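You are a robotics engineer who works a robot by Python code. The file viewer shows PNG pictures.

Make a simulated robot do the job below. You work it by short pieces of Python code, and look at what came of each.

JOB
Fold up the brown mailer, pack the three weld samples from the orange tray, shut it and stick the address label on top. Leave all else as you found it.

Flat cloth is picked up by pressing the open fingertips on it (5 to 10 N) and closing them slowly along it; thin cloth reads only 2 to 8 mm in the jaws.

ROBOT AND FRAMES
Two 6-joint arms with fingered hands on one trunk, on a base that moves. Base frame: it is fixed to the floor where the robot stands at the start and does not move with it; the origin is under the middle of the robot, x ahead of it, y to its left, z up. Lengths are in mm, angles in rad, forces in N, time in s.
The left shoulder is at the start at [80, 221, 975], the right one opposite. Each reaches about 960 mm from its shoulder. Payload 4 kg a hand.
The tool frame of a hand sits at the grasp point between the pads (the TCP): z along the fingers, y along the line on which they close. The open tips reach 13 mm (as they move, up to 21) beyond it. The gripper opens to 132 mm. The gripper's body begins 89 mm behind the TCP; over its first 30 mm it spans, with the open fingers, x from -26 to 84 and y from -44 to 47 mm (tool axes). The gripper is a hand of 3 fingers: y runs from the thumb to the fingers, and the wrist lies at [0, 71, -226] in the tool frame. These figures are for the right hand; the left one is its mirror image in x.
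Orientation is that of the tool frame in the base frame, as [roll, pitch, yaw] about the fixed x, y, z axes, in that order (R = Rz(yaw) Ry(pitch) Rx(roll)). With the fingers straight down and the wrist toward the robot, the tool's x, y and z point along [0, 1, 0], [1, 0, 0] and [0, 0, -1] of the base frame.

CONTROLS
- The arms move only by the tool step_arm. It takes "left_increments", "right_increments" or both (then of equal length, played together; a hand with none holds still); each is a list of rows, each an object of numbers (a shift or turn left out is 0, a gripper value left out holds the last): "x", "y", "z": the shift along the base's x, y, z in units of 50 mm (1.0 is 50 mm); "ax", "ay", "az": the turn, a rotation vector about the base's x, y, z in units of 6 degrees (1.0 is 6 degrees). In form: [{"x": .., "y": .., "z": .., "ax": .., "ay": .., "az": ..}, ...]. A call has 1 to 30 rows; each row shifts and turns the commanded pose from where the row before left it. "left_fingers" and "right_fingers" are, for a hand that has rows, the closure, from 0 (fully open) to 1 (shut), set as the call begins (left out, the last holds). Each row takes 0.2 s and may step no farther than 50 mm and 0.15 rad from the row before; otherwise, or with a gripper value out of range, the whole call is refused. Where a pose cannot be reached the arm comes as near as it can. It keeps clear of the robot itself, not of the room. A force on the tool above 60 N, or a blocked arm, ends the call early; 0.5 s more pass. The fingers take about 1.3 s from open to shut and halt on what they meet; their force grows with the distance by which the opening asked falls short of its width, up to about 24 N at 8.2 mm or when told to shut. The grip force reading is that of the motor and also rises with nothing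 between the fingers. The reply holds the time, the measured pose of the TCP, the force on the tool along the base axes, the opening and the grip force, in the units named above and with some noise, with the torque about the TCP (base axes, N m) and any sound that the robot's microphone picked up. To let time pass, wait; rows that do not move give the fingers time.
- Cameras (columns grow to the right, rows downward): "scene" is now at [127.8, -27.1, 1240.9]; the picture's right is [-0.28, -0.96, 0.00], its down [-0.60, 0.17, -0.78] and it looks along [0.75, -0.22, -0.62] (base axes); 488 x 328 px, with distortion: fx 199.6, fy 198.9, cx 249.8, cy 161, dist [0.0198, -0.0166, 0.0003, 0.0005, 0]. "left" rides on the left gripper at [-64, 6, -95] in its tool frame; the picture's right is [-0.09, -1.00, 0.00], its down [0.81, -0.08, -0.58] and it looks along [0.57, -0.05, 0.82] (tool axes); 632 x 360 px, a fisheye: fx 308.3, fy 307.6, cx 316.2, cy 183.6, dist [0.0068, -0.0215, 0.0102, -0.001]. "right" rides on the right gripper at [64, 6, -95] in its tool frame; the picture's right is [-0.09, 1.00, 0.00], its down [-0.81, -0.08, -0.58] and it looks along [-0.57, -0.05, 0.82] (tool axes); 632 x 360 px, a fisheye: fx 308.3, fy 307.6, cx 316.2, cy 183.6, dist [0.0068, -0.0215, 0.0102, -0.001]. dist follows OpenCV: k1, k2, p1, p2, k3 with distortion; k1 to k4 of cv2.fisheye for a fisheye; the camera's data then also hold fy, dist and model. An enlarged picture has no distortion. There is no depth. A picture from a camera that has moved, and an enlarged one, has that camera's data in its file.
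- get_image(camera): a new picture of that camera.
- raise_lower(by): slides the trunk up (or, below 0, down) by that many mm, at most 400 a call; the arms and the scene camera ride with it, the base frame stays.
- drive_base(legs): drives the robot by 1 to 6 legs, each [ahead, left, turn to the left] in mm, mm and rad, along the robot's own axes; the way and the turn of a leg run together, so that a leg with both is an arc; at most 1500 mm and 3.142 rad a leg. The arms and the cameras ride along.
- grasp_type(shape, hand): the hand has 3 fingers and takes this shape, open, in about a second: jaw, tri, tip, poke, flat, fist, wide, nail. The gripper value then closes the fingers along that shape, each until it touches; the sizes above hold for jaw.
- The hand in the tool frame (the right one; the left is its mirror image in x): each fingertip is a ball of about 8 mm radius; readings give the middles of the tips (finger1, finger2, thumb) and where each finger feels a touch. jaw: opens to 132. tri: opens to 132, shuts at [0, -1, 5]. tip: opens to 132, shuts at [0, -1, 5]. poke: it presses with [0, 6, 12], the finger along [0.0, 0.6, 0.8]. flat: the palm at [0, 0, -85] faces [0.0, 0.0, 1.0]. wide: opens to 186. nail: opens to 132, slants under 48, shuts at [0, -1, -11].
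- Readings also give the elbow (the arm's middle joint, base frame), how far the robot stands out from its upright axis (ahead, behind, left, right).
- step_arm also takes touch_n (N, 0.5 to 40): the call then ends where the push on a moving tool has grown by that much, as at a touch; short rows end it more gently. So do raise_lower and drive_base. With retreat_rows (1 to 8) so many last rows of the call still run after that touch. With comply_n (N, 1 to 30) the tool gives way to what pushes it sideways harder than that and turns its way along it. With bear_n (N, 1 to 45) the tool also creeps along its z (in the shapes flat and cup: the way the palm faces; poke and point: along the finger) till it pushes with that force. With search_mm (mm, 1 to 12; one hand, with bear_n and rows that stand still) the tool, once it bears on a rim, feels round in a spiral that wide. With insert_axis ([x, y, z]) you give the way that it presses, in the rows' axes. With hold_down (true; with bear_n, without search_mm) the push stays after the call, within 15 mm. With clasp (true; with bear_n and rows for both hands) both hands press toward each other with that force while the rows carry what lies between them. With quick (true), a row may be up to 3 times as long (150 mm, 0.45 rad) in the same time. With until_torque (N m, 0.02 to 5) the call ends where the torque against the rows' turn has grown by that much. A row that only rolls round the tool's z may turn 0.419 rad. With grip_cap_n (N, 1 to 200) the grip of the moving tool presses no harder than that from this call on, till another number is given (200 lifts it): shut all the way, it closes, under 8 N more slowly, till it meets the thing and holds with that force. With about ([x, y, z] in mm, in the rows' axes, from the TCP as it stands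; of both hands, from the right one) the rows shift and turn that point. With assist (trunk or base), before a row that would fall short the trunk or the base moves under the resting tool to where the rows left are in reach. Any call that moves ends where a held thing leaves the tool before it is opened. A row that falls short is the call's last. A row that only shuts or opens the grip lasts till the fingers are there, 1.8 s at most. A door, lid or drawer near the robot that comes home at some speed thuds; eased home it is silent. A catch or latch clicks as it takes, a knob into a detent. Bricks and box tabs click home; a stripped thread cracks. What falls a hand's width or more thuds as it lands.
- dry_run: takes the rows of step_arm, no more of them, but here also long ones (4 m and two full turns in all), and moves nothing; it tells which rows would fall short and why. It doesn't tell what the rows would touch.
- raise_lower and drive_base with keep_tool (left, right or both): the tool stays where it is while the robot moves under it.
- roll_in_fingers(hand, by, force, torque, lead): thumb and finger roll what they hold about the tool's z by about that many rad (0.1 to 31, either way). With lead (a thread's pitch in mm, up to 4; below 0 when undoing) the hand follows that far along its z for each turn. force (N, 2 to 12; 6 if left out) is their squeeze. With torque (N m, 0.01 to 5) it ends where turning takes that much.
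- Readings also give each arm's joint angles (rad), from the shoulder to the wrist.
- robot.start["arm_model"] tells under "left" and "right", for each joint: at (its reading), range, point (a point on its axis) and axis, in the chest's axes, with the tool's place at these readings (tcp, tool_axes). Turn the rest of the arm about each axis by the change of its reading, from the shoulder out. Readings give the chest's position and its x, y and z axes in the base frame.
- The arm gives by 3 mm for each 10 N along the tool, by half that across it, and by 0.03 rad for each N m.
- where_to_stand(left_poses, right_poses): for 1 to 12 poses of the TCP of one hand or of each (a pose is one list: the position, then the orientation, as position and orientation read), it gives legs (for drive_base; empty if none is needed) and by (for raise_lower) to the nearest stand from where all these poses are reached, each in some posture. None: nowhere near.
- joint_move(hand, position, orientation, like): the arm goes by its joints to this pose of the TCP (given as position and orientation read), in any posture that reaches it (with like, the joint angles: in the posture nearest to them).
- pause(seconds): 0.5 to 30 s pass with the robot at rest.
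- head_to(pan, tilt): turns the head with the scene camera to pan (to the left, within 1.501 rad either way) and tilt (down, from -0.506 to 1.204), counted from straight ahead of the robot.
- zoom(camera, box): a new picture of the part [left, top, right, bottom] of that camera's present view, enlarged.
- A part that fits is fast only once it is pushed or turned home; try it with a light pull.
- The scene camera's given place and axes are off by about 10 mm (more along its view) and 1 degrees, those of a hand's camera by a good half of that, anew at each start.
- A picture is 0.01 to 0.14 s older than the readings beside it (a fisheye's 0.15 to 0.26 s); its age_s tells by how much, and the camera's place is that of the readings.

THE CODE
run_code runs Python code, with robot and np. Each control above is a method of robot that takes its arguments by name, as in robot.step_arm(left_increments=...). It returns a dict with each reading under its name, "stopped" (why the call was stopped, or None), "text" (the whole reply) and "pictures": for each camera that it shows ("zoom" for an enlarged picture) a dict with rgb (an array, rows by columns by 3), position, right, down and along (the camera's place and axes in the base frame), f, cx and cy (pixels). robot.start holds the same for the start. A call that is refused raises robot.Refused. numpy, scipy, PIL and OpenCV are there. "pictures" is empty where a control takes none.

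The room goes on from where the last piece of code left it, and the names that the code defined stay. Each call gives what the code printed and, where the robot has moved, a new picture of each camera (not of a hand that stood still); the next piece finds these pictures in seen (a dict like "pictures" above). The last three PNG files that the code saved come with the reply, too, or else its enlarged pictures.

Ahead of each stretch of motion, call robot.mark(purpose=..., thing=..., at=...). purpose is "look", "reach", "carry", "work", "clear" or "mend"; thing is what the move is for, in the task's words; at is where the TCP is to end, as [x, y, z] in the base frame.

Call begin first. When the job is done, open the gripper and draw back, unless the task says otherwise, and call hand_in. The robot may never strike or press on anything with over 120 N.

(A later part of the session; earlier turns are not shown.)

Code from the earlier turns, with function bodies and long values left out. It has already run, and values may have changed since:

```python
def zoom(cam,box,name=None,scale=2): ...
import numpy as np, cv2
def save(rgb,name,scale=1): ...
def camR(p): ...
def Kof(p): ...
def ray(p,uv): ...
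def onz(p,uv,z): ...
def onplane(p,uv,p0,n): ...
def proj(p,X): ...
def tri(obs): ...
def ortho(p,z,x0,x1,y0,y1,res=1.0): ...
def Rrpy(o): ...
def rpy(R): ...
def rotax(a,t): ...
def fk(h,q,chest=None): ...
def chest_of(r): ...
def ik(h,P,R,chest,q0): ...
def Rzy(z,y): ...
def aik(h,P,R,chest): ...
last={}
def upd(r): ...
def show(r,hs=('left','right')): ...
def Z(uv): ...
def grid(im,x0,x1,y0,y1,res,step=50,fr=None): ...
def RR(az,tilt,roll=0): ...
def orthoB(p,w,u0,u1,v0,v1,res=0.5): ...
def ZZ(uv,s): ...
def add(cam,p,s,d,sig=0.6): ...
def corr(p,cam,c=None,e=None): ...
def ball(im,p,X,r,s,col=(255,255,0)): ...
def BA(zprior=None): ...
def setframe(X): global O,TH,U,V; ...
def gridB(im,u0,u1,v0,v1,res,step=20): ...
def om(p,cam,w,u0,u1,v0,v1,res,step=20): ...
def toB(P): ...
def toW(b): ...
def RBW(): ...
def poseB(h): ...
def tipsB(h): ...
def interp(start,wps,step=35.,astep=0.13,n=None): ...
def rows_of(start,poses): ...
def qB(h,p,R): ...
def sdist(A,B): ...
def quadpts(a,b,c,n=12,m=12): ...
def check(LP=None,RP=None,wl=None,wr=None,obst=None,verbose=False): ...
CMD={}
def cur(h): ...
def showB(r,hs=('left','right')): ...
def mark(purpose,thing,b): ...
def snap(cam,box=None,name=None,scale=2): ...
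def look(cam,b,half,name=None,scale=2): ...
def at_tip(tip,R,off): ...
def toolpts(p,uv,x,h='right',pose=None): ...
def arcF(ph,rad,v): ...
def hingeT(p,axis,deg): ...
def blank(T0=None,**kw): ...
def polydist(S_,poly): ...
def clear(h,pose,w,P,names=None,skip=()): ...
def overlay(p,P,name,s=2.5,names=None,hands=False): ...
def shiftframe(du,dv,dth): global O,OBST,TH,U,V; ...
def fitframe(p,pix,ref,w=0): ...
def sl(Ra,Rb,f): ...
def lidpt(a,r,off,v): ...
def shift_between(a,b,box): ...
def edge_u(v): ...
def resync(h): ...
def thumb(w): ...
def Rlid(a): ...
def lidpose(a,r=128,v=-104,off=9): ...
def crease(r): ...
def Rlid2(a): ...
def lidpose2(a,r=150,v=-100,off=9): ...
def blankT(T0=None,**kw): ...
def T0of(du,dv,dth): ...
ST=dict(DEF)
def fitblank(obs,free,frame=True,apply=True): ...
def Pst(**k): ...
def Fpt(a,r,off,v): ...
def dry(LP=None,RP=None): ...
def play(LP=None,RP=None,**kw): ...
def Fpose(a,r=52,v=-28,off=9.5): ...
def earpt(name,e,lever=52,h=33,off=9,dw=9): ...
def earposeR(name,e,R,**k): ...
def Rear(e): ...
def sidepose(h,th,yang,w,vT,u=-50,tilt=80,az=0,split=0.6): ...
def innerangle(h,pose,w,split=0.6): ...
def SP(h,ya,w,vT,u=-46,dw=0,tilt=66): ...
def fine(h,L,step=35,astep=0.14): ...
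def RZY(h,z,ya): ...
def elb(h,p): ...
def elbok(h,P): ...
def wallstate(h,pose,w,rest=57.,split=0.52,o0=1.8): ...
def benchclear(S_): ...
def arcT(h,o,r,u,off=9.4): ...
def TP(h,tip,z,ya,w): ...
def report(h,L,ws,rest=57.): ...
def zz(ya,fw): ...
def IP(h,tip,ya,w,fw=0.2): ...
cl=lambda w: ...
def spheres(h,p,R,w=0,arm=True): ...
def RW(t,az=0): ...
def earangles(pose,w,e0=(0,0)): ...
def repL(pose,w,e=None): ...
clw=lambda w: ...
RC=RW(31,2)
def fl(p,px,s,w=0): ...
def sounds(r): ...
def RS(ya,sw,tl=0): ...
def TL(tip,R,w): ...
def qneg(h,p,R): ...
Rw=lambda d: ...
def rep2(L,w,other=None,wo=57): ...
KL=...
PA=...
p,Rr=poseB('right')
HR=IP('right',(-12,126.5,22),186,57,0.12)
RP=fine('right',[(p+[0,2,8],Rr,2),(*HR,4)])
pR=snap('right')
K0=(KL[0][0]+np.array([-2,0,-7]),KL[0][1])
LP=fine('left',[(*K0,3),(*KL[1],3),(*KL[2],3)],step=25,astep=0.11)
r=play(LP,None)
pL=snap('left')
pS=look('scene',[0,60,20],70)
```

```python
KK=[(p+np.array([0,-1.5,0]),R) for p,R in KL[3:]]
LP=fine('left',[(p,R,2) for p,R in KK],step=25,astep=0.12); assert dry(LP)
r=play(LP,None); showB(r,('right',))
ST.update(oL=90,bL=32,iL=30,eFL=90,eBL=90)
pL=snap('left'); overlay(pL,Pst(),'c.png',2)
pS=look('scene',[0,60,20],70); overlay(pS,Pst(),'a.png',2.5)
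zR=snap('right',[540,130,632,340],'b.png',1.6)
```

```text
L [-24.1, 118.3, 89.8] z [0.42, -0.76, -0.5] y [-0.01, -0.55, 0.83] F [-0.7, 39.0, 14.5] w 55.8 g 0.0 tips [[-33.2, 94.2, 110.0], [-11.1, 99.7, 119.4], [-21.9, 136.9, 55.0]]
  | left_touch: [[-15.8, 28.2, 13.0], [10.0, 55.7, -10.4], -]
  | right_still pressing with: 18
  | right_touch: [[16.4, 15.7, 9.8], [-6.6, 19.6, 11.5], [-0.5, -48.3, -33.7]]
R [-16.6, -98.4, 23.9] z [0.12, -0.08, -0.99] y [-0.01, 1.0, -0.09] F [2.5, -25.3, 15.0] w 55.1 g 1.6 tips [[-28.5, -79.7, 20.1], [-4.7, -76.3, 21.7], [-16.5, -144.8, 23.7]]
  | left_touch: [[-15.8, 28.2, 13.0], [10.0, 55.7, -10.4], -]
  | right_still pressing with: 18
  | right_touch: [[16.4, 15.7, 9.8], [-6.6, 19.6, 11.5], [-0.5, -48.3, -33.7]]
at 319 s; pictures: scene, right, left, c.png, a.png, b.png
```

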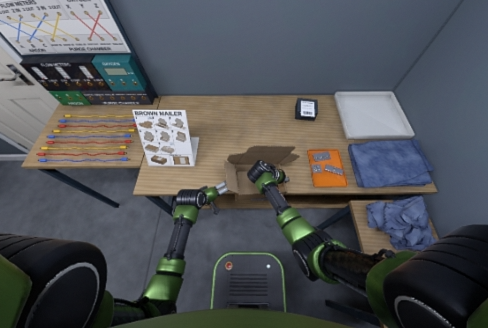

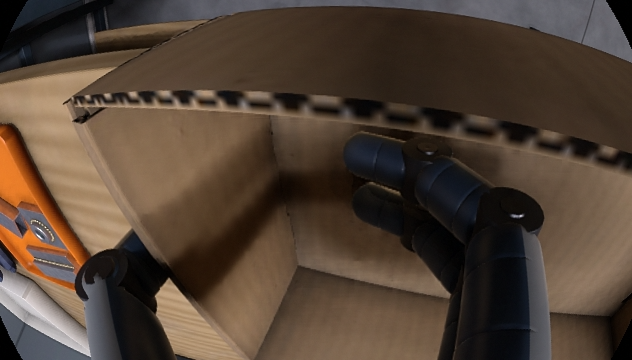

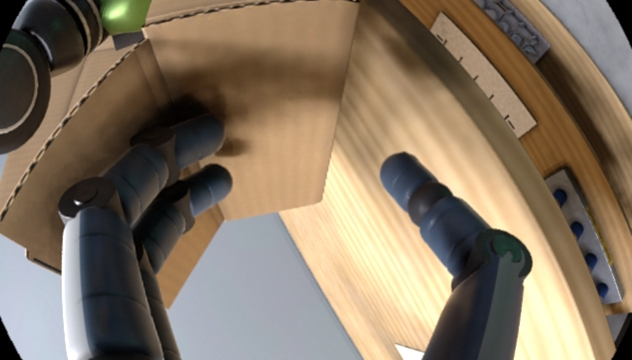

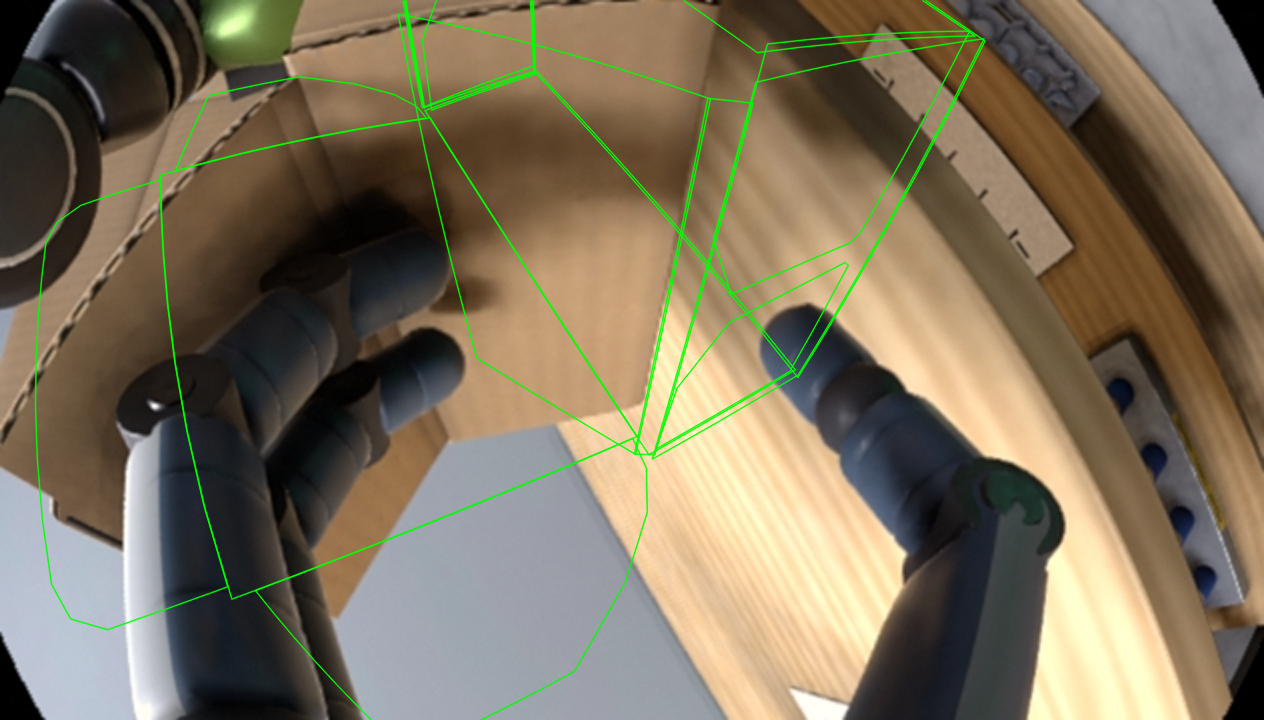

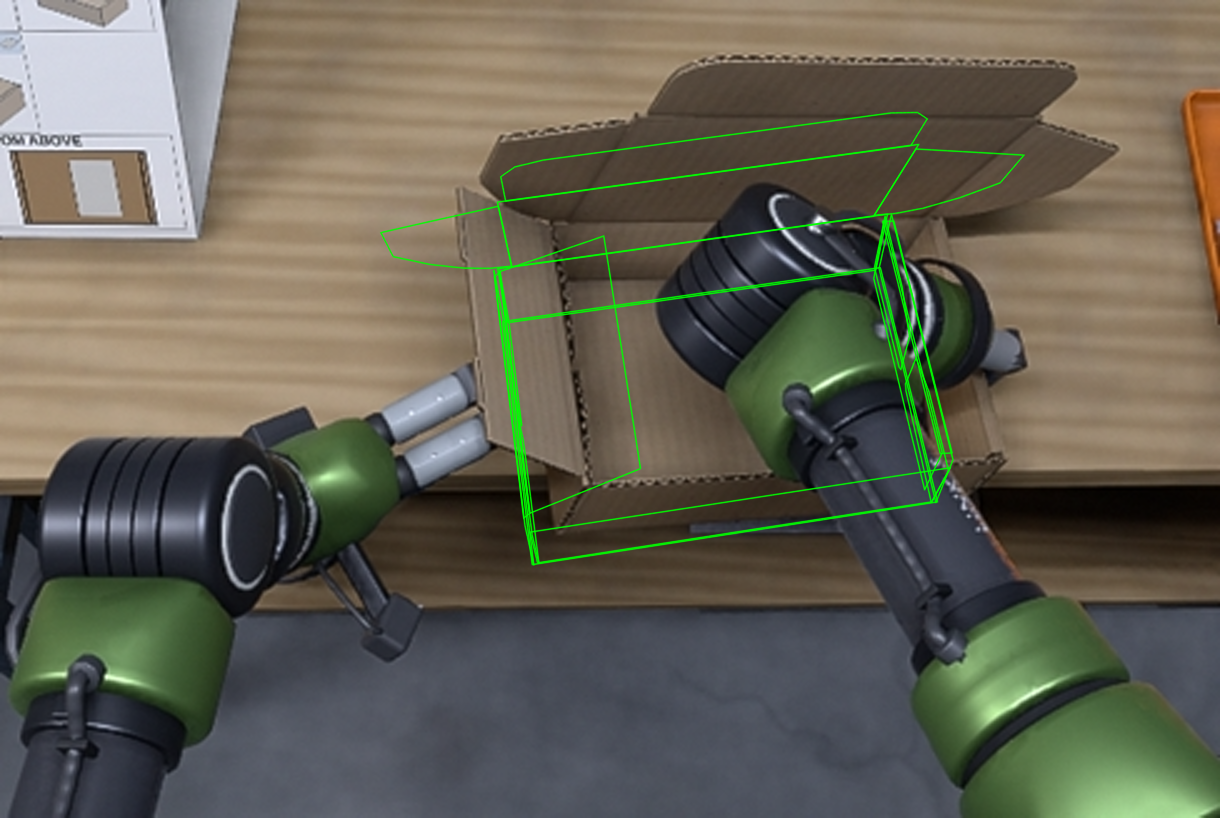

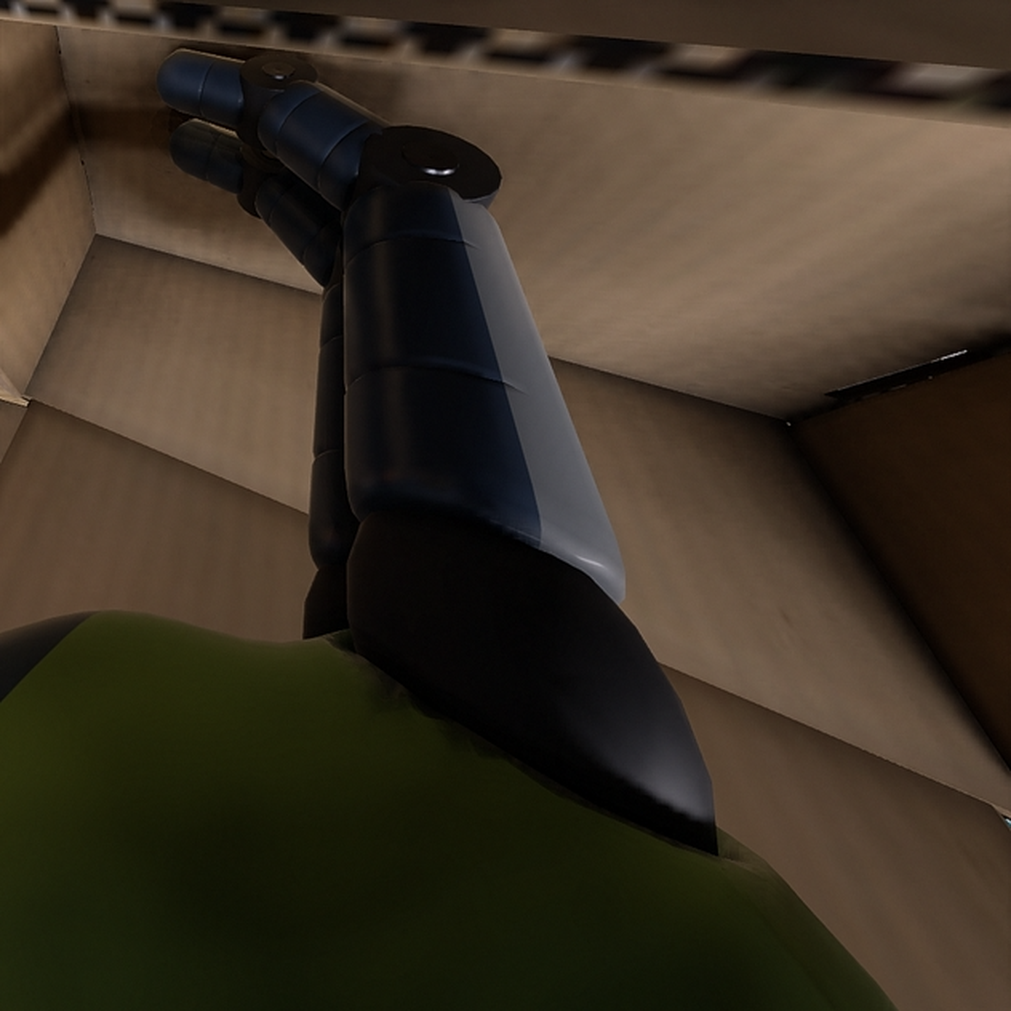

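```python
zS=look('scene',[40,100,80],35,'b.png',2.5)
CMD['left']=KK[-1]
LP=fine('left',[(*KK[2],2),(*KK[1],2),(*KK[0],2)],step=25,astep=0.12); assert dry(LP)
mark('mend','let the mailer back down',KK[0][0])
r=play(LP,None); showB(r,('right',))
ST.update(oL=50,bL=8,iL=8)
pL=snap('left'); overlay(pL,Pst(),'c.png',2)
pS=look('scene',[0,40,20],70); overlay(pS,Pst(),'a.png',2.5)
```

```text
L [-30.2, 165.0, 65.1] z [0.87, -0.49, 0.1] y [0.04, 0.28, 0.96] F [-1.2, 0.0, -0.5] w 60.3 g 0.0 tips [[-30.4, 162.6, 104.8], [-17.0, 182.3, 99.0], [-28.3, 152.0, 27.8]]
  | left_touch: [[-15.7, 39.3, 14.5], -, -]
  | right_still pressing with: 18
  | right_touch: [[15.8, 31.7, 13.2], [-8.3, 42.0, 15.3], -]
R [-15.9, -93.6, 17.0] z [0.11, -0.09, -0.99] y [-0.01, 1.0, -0.09] F [0.5, -5.2, 16.8] w 57.4 g 0.1 tips [[-27.3, -62.4, 8.7], [-3.1, -54.8, 8.9], [-14.7, -130.4, 16.3]]
  | left_touch: [[-15.7, 39.3, 14.5], -, -]
  | right_still pressing with: 18
  | right_touch: [[15.8, 31.7, 13.2], [-8.3, 42.0, 15.3], -]
at 322 s; pictures: scene, right, left, b.png, c.png, a.png
```

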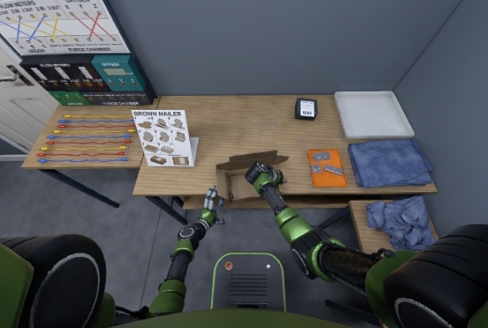

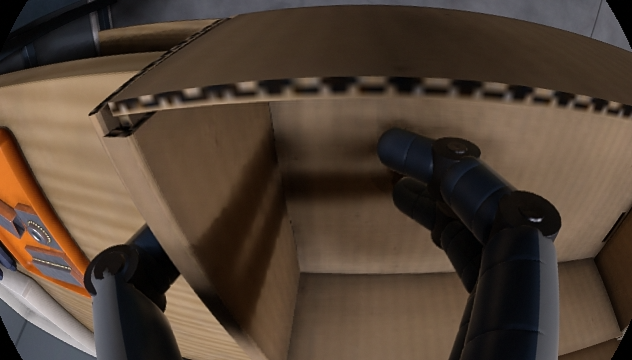

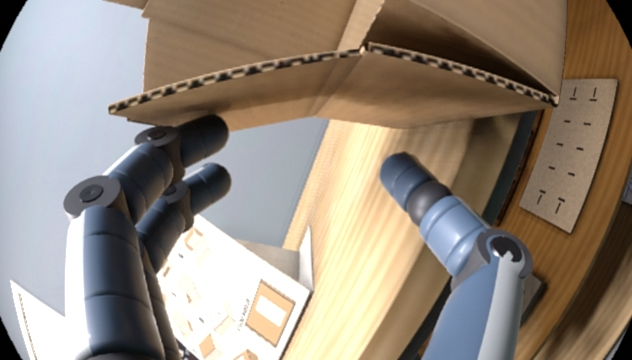

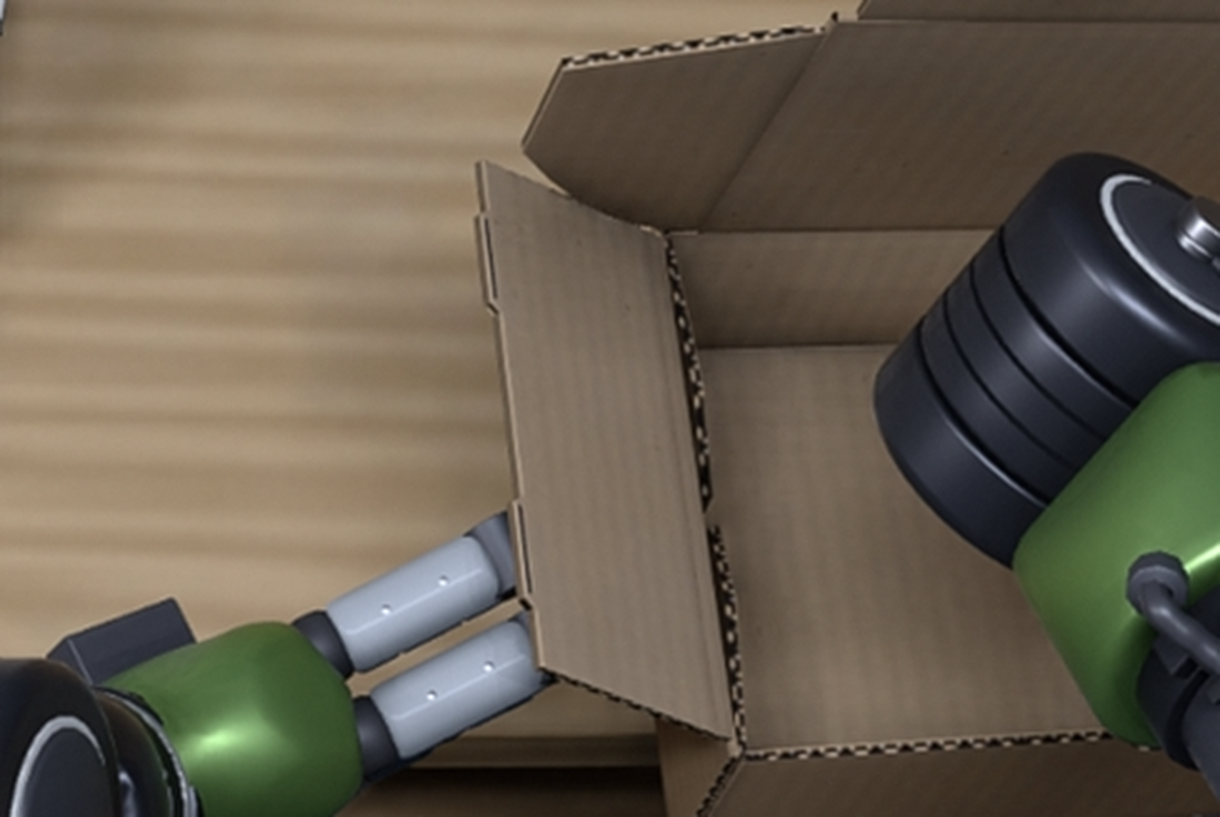

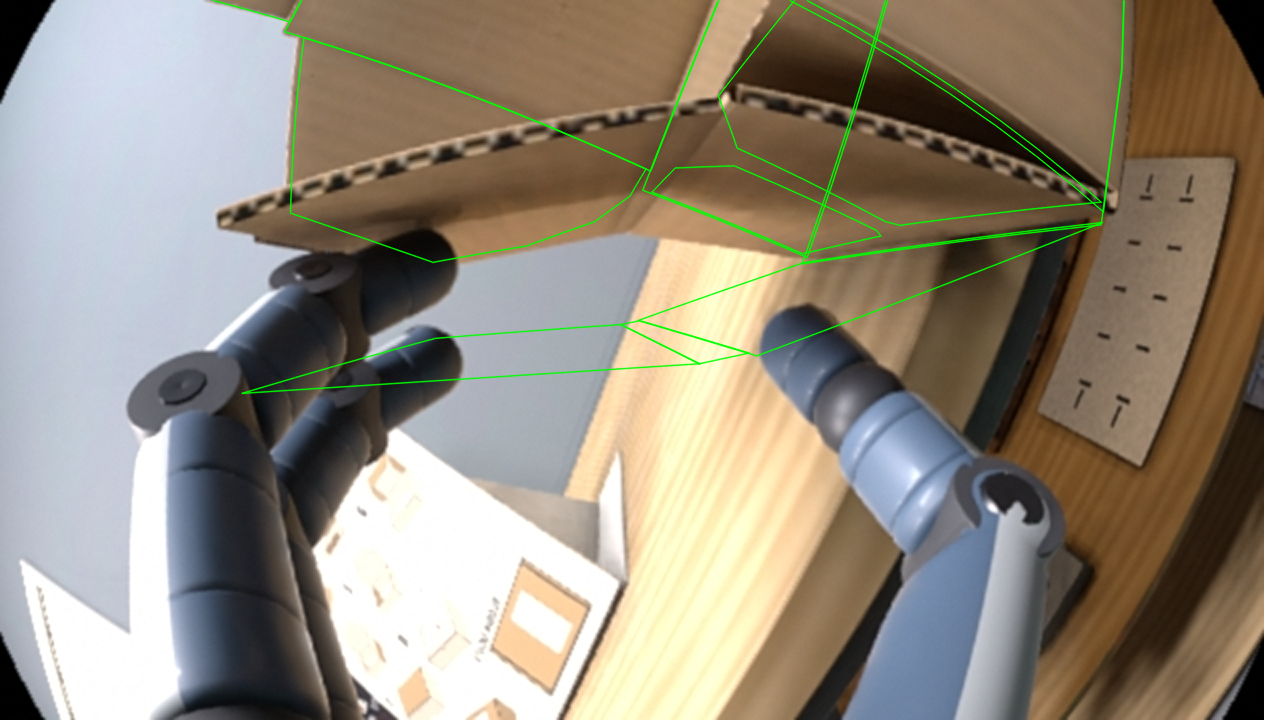

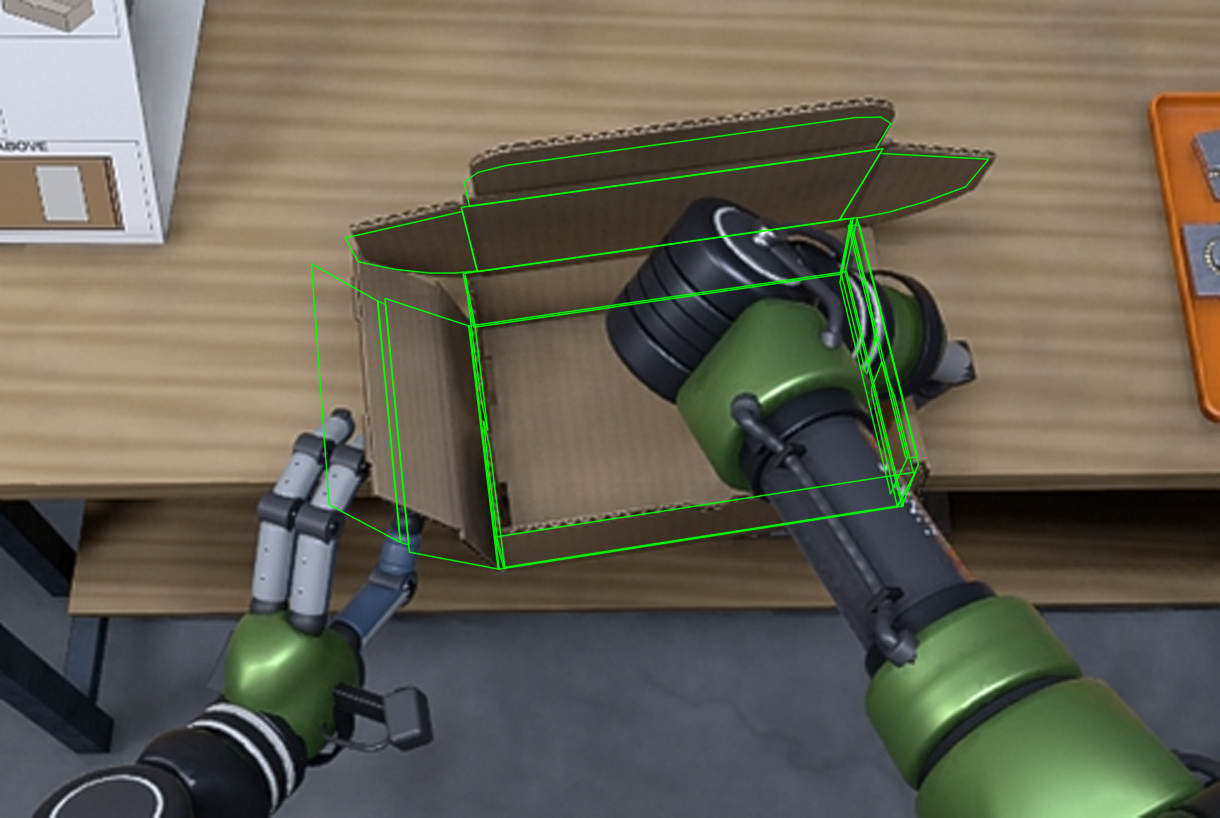

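```python
p,Rr=poseB('right'); CMD['right']=(p+[0,0.8,-8],Rr)
HR2=IP('right',(30,129,21),186,57,0.0)
print(clear('right',HR2,57,Pst(),['B','F','oR','iR','bR','lid','dR','base']), clear('right',HR2,57,Pst(lid=-4),['lid','tuck']))
RP=fine('right',[(p+[2,0,5],Rr,2),(*HR2,4)]); assert dry(None,RP)
mark('mend','hold the mailer floor and keep the lid back',HR2[0]+[0,0,-4])
r=play(None,RP)
r=robot.step_arm(right_increments=[{}]*5,bear_n=22,hold_down=True,insert_axis=[0,0,-1]); showB(r); CMD.pop('right',None)
ST.update(oL=72,bL=-10,iL=-10,lid=-3)
pL=snap('left'); overlay(pL,Pst(),'c.png',2)
pS=look('scene',[0,40,20],70); overlay(pS,Pst(),'a.png',2.5)
zS=look('scene',[40,100,80],35,'b.png',2.5)
```

```text
{'B': 22.3, 'F': 49.3, 'oR': 4.7, 'iR': 9.9, 'bR': 6.2, 'lid': -33.0, 'dR': -5.3, 'base': 5.1} {'lid': 0.5, 'tuck': -3.2}
R [29.8, -91.8, 22.2] z [-0.0, -0.12, -0.99] y [-0.0, 0.99, -0.12] F [-0.1, -1.0, -0.3] w 58.5 g 0.0 tips [[17.2, -55.8, 12.9], [41.7, -55.4, 12.9], [30.0, -129.9, 22.2]]
  | left_touch: [[-16.0, 38.8, 14.7], -, -]
  | right_touch: [-, -, [0.8, -29.6, 3.2]]
L [-31.7, 163.6, 65.0] z [0.87, -0.49, 0.11] y [0.04, 0.28, 0.96] F [-0.6, 0.3, -0.1] w 60.0 g 0.1 tips [[-31.7, 161.3, 105.3], [-18.5, 180.9, 98.9], [-29.7, 150.6, 27.8]]
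R [31.0, -91.1, 16.8] z [0.0, -0.1, -1.0] y [-0.01, 1.0, -0.1] F [-5.8, -1.2, 23.1] w 56.9 g 0.0 tips [[18.5, -57.0, 8.0], [43.2, -55.5, 7.7], [31.4, -129.2, 16.1]]
  | left_mean force: [0.06, 0.74, -0.38]
  | left_touch: [[-15.9, 38.9, 14.7], -, -]
  | right_mean force: [-3.5, -1.4, 14.77]
  | right_still pressing with: 22
  | right_touch: [[12.0, 34.8, 13.8], [-11.0, 36.1, 14.4], [-0.6, -30.9, 2.7]]
at 326 s; pictures: scene, right, c.png, a.png, b.png
```

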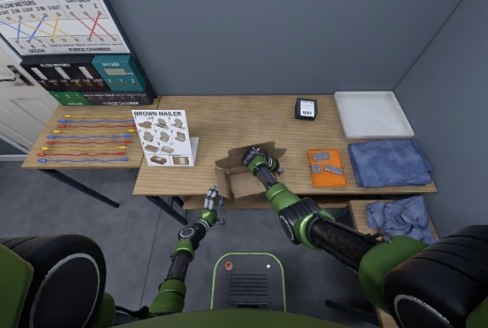

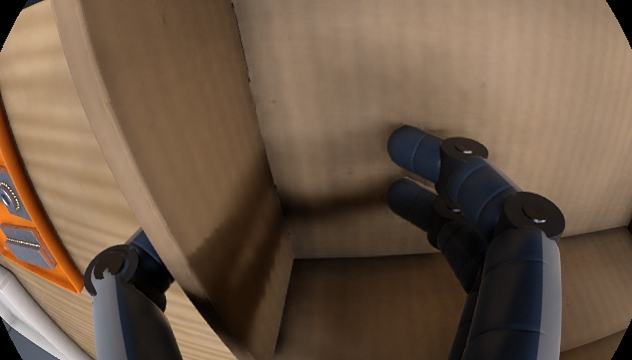

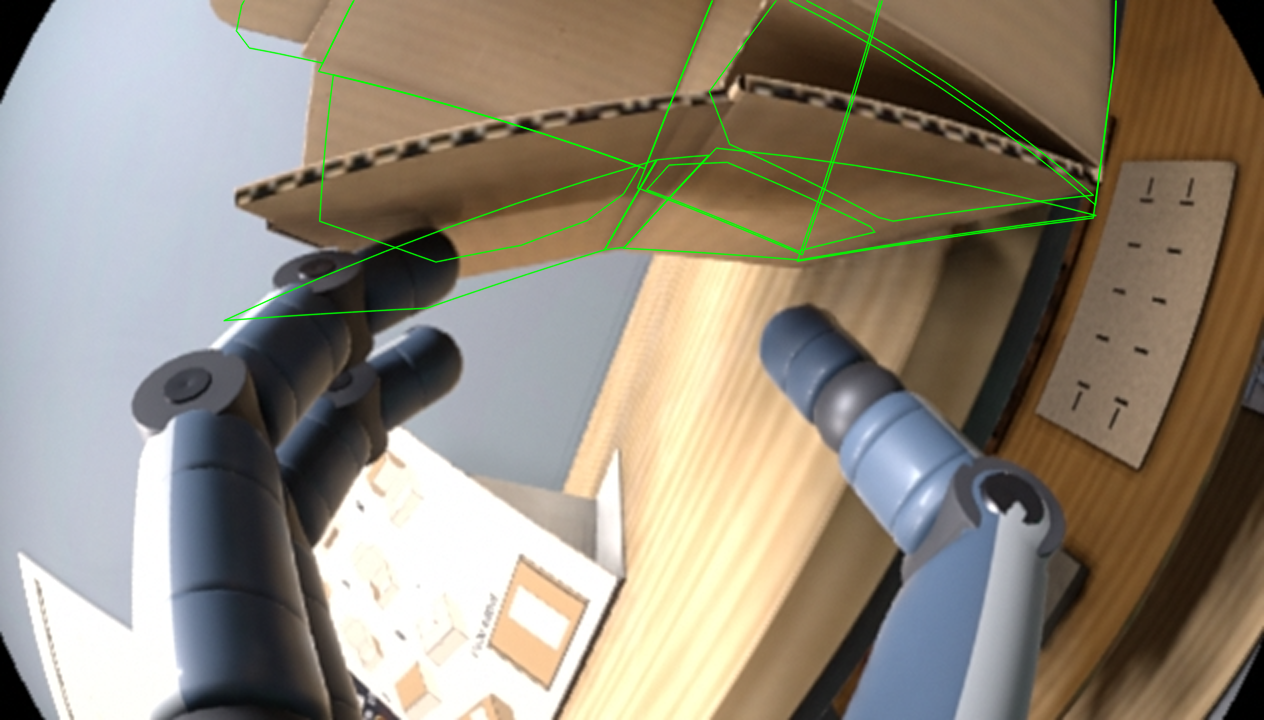

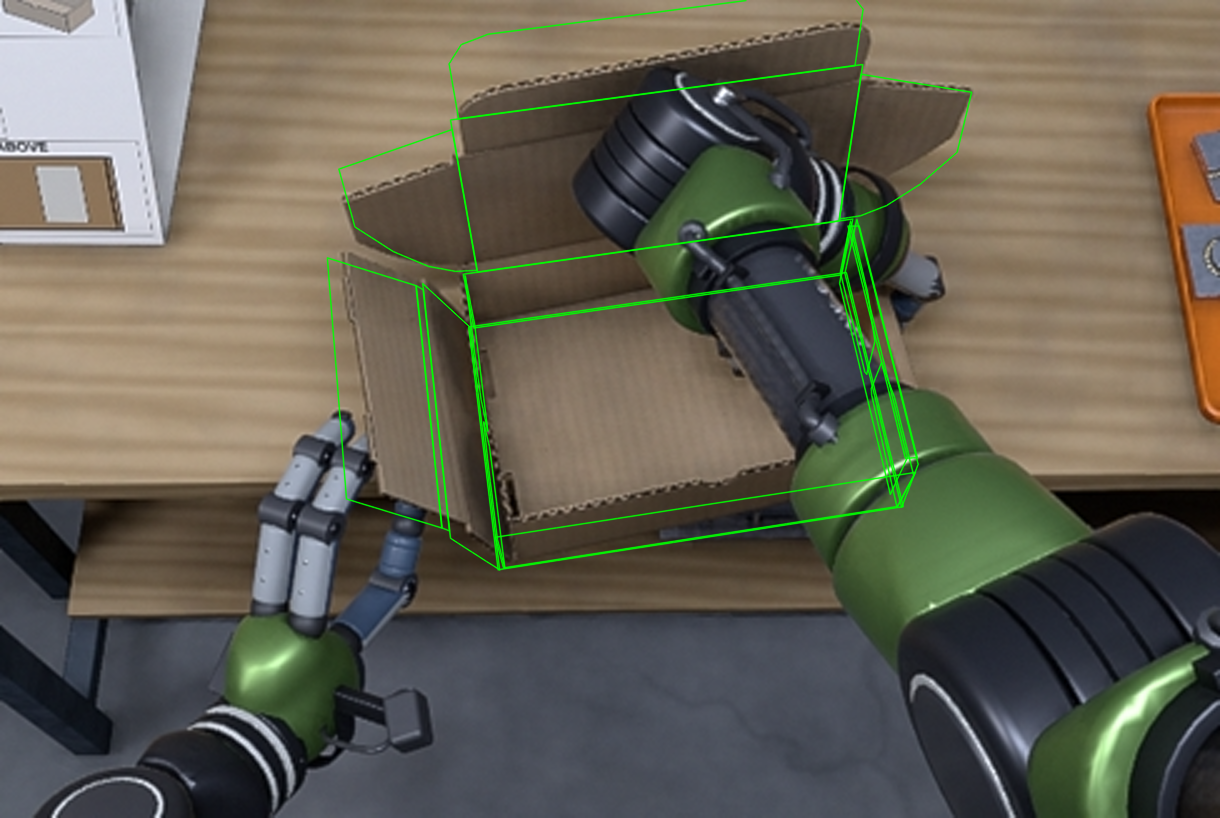

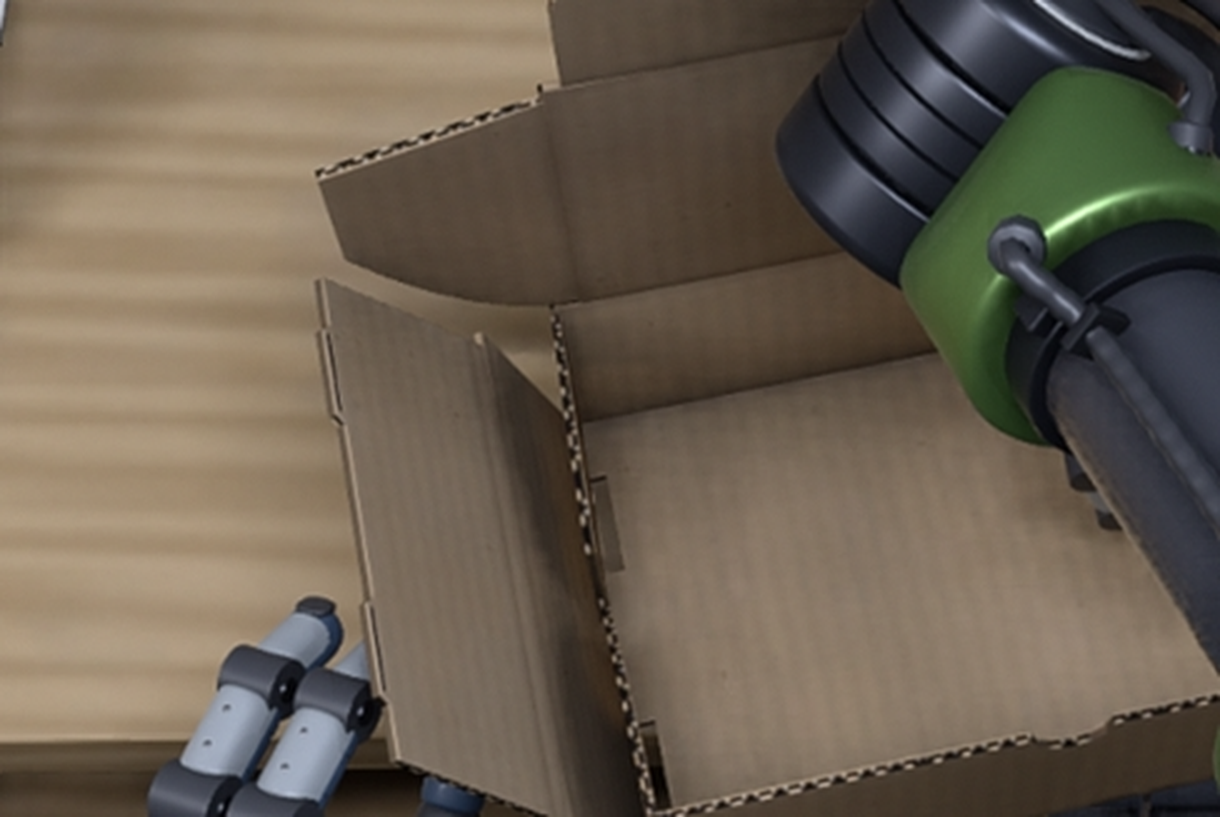

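```python
obs=[(pS,2.5,[('F',(-142,112),(511,523)),('base',(-75,114),(514,560)),('lid',(288,104),(457,157)),('dR',(259,-163.5),(972,91)),('dL',(259,163.5),(344,203))]),
(zS,2.5,[('B',(143,112),(555,306)),('base',(75,113),(588,420)),('lid',(288,104),(545,92)),('dL',(259,163.5),(318,177)),('dL',(205,163.5),(343,257)),('iL',(67.5,257),(320,280)),('iL',(-67.5,257),(396,760)),('oL',(75,183),(480,337)),('base',(39,109.5),(607,525)),('F',(-142,0),(1070,728))]),
(pL,2,[('base',(-75,114),(1100,178)),('oL',(-75,183),(737,82)),('iL',(-67.5,257),(240,195))])]
fitblank(obs,['F','B','lid','oL','iL','dL','dR'])
overlay(pS,Pst(),'a.png',2.5); overlay(zS,Pst(),'b.png',2.5); showB(last)
print(Pst()['lid'].round(1),Pst()['dL'].round(1)); print([round(edge_u(v)) for v in (-112,0,112,165,240)])
```

```text
frame [ 9.1 -4.7  3.4] {'F': 89.8, 'B': 86.7, 'lid': 10.1, 'oL': 73.5, 'iL': -3.8, 'dL': -0.9, 'dR': 3.3} resid mm [0.6, 1.5, 0.4, 0.0, 0.7, 0.1, 4.1, 0.3, 0.4, 0.6, 0.4, 1.2, 0.4, 0.4, 0.7, 2.1, 0.2, 1.7]
L [-30.9, 170.4, 65.0] z [0.84, -0.54, 0.11] y [0.06, 0.28, 0.96] F [-0.6, 0.4, -0.1] w 60.0 g 0.1 tips [[-31.1, 168.1, 105.3], [-16.7, 186.9, 98.9], [-29.7, 157.3, 27.8]]
R [16.8, -87.5, 16.8] z [-0.0, -0.1, -1.0] y [0.05, 0.99, -0.1] F [-5.9, -0.9, 23.1] w 56.9 g 0.0 tips [[6.3, -52.7, 8.0], [31.1, -52.7, 7.7], [15.0, -125.6, 16.1]]
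  | left_mean force: [0.06, 0.74, -0.38]
  | left_touch: [[-15.9, 38.9, 14.7], -, -]
  | right_mean force: [-3.5, -1.4, 14.77]
  | right_still pressing with: 22
  | right_touch: [[12.0, 34.8, 13.8], [-11.0, 36.1, 14.4], [-0.6, -30.9, 2.7]]
[[  78.1 -104.    67. ]
 [  61.1 -104.   211. ]
 [  61.1  104.   211. ]
 [  78.1  104.    67. ]] [[ 77.9 104.   69. ]
 [ 77.8 116.   71. ]
 [ 77.  130.   80. ]
 [ 74.9 147.   99.8]
 [ 71.8 163.5 128.7]
 [ 65.5 163.5 182.3]
 [ 62.  104.  203. ]]
[-72, -48, -24, -13, 3]
at 326 s; pictures: a.png, b.png
```

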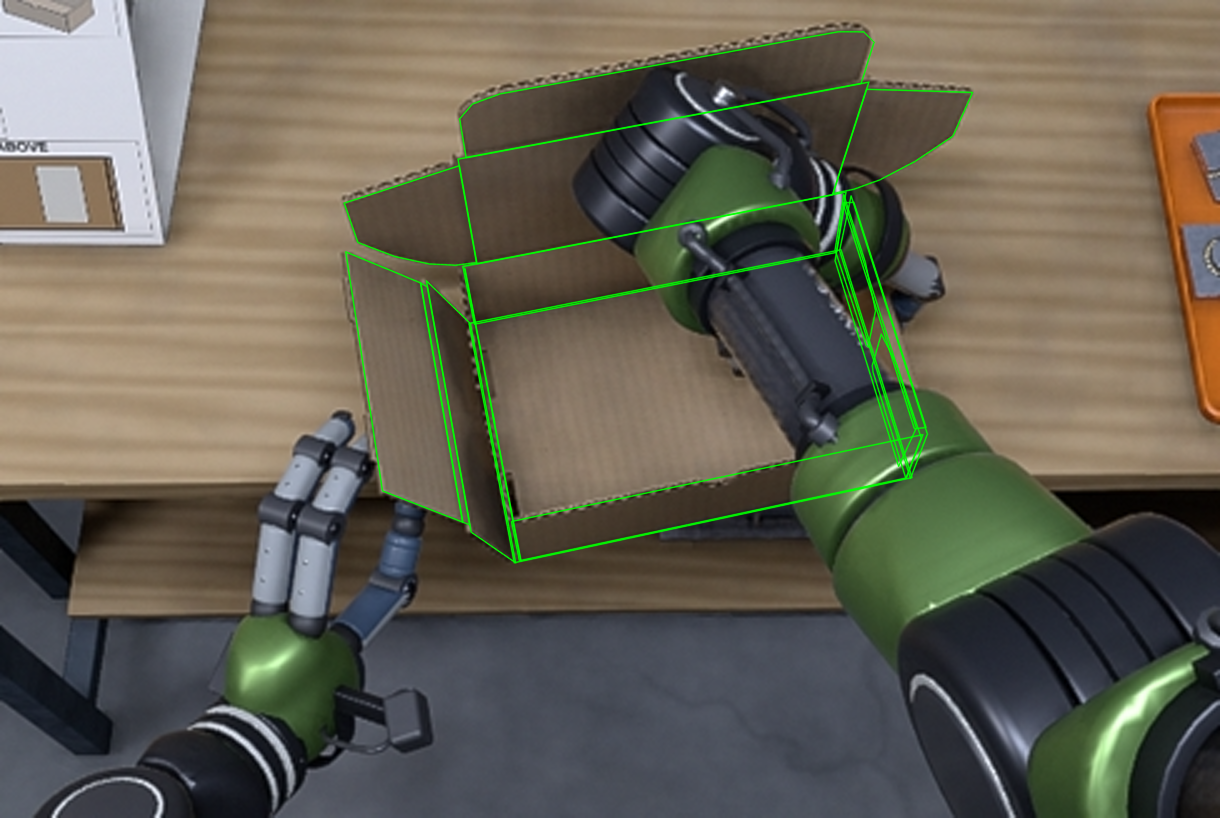

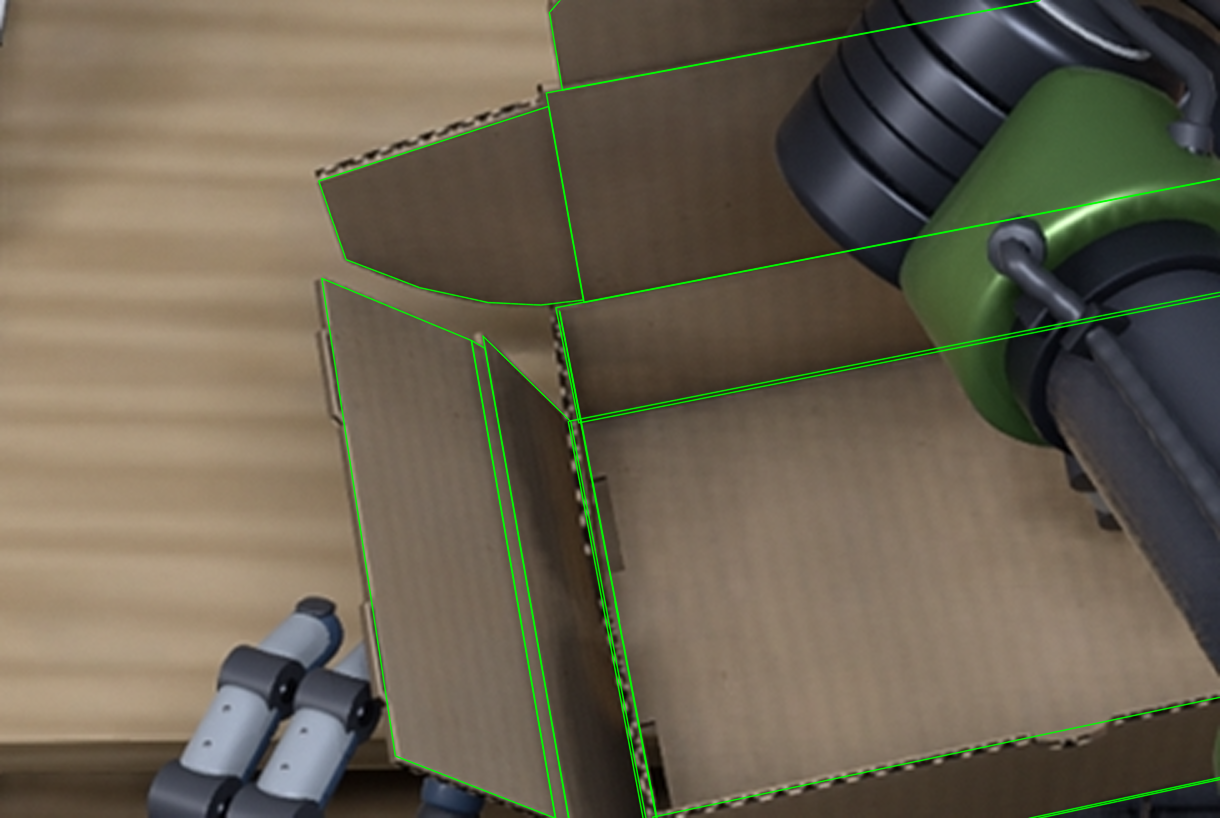

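```python
p,Rr=poseB('right')
rows=rows_of((p,Rr),interp((p,Rr),[(p+np.array([1.2,0,0]),rotax([0,1,0],np.radians(7))@Rr,4)]))
r=robot.step_arm(right_increments=rows+[{}],bear_n=22,hold_down=True,insert_axis=[0,0,-1]); showB(r); CMD.pop('right',None)
ST.update(lid=1.5)
pS=look('scene',[0,40,20],70); overlay(pS,Pst(),'a.png',2.5)
zS=look('scene',[40,100,80],35); overlay(zS,Pst(),'b.png',2.5)
```

```text
L [-31.3, 170.8, 65.5] z [0.84, -0.54, 0.11] y [0.05, 0.27, 0.96] F [0.9, 0.4, -0.2] w 60.1 g 0.1 tips [[-29.9, 167.8, 105.9], [-17.2, 187.2, 99.5], [-30.0, 157.8, 28.2]]
R [18.6, -87.1, 19.6] z [-0.12, -0.09, -0.99] y [0.04, 0.99, -0.09] F [-6.4, 0.3, 26.7] w 58.4 g 0.0 tips [[7.4, -47.6, 11.4], [31.1, -53.6, 10.2], [16.6, -125.2, 18.7]]
  | left_touch: [[-16.2, 39.7, 15.5], -, -]
  | right_still pressing with: 22
  | right_touch: [-, [-15.4, 35.2, 14.2], [-0.2, -31.1, 4.2]]
at 328 s; pictures: scene, right, a.png, b.png
```

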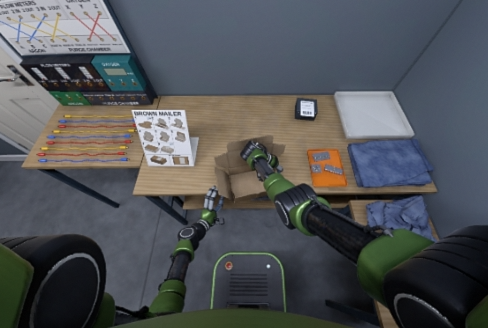

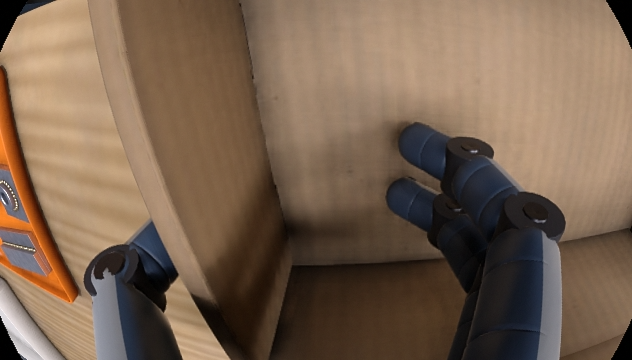

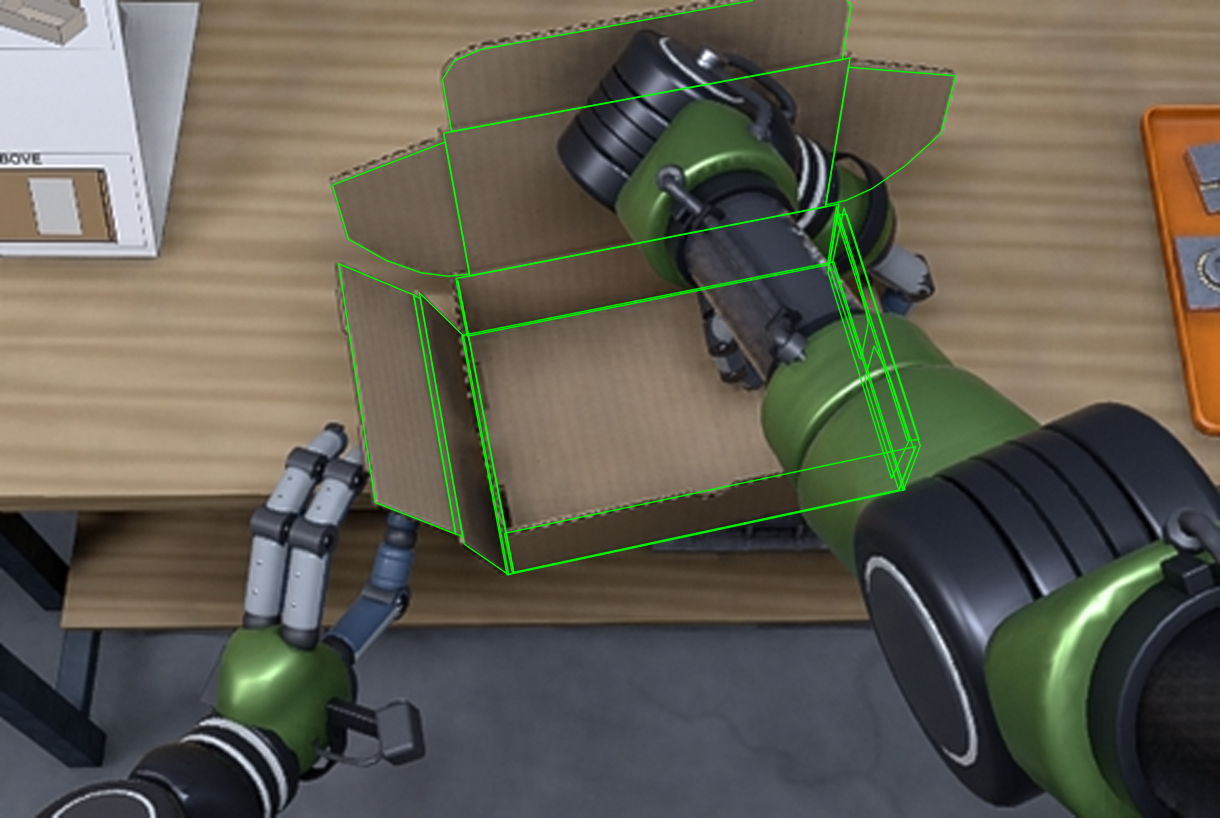

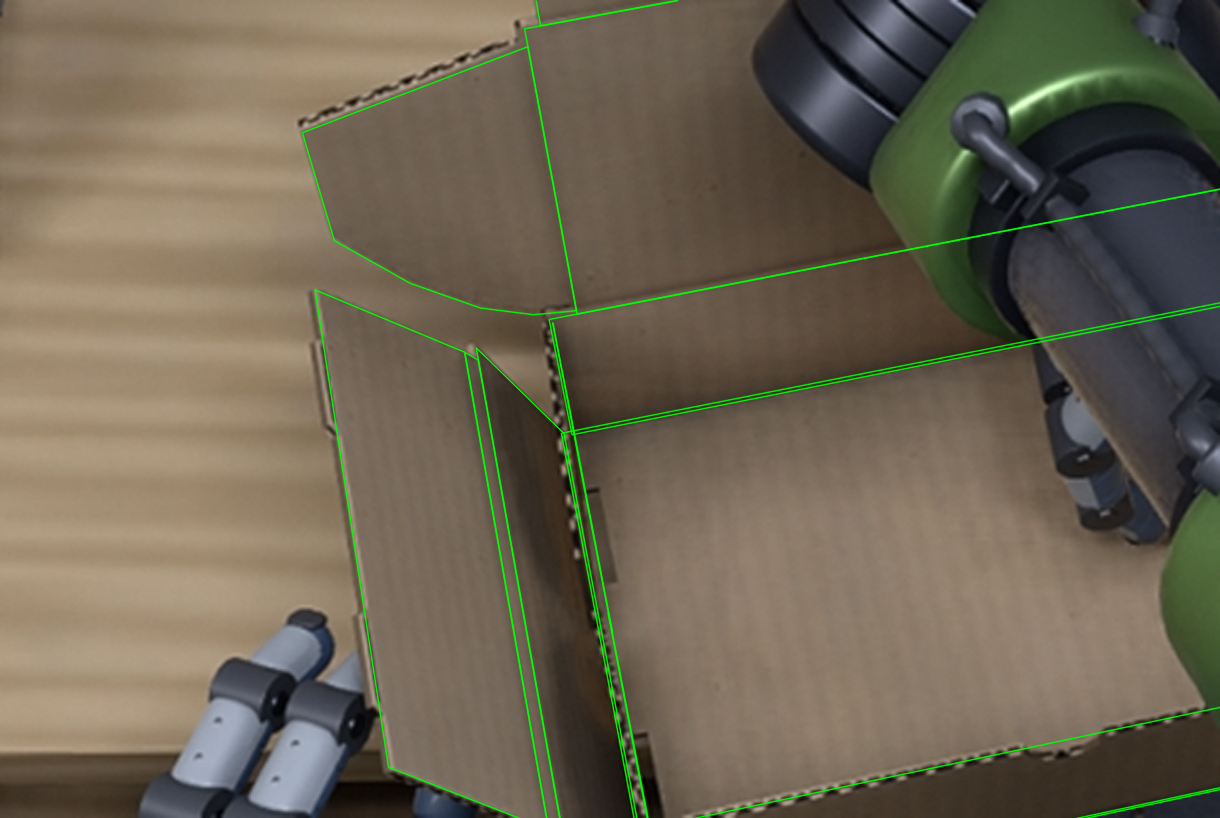

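```python
resync('left')
KK=[TL(arcT('left',70,46,-26),Rw(-3)@RS(93,42),60),TL((-23,129,46),RS(110,55),60),TL((-21,127,48),RS(128,65),60),IP('left',(-19,126.5,47),142,60,0.3)]
rep2(KK,60,poseB('right'))
LP=fine('left',[(p,R,2) for p,R in KK],step=25,astep=0.12); assert dry(LP)
mark('work','left side wall of the mailer',KK[-1][0])
r=play(LP,None,touch_n=10); showB(r,('right',))
ST.update(oL=90,bL=42,iL=36,eFL=90,eBL=90)
pL=snap('left'); overlay(pL,Pst(),'c.png',2)
pS=look('scene',[0,40,20],70); overlay(pS,Pst(),'a.png',2.5)
zR=snap('right',[500,60,632,300],'b.png',1.6)
```

```text
resync left [-1.2 -1.3  1.4]
0 T [-26.0, 140.0, 40.0] f u [-17.0, -34.0] r [120.0, 116.0] phi [76.0, 84.0] bench 34 eFL 21.0 flat -9.9 hand 119 mg 0.75 ([17.0, 221.0, -360.0], [0.9, -0.5, -1.3])
1 T [-23.0, 129.0, 47.0] f u [-13.0, -32.0] r [120.0, 117.0] phi [93.0, 99.0] bench 41 eFL 10.2 flat -7.1 hand 96 mg 0.77 ([27.0, 229.0, -362.0], [0.3, -0.7, -0.9])
2 T [-21.0, 127.0, 49.0] f u [-10.0, -31.0] r [116.0, 112.0] phi [106.0, 110.0] bench 43 eFL 7.8 flat -6.5 hand 83 mg 0.83 ([60.0, 227.0, -370.0], [0.0, -1.1, -0.8])
3 T [-19.0, 126.0, 48.0] f u [-7.0, -30.0] r [107.0, 104.0] phi [116.0, 119.0] bench 42 eFL 6.9 flat -8.0 hand 73 mg 0.64 ([101.0, 212.0, -376.0], [-0.2, -1.4, -0.8])
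L [-20.6, 99.2, 75.5] z [0.3, -0.59, -0.75] y [0.0, -0.79, 0.62] F [0.1, 1.6, 1.8] w 60.3 g 0.0 tips [[-30.1, 63.0, 93.0], [-7.0, 67.8, 96.8], [-19.5, 127.6, 48.1]]
  | left_touch: [[-15.4, 38.7, 14.5], -, -]
  | right_still pressing with: 22
  | right_touch: [-, [-16.3, 37.0, 14.0], [-0.3, -29.9, 2.1]]
R [19.0, -87.9, 19.5] z [-0.12, -0.09, -0.99] y [0.04, 0.99, -0.1] F [-5.0, -3.1, 22.6] w 56.8 g 0.0 tips [[8.3, -50.5, 12.1], [31.6, -53.8, 9.5], [17.2, -124.9, 19.0]]
  | left_touch: [[-15.4, 38.7, 14.5], -, -]
  | right_still pressing with: 22
  | right_touch: [-, [-16.3, 37.0, 14.0], [-0.3, -29.9, 2.1]]
at 332 s; pictures: scene, left, c.png, a.png, b.png
```

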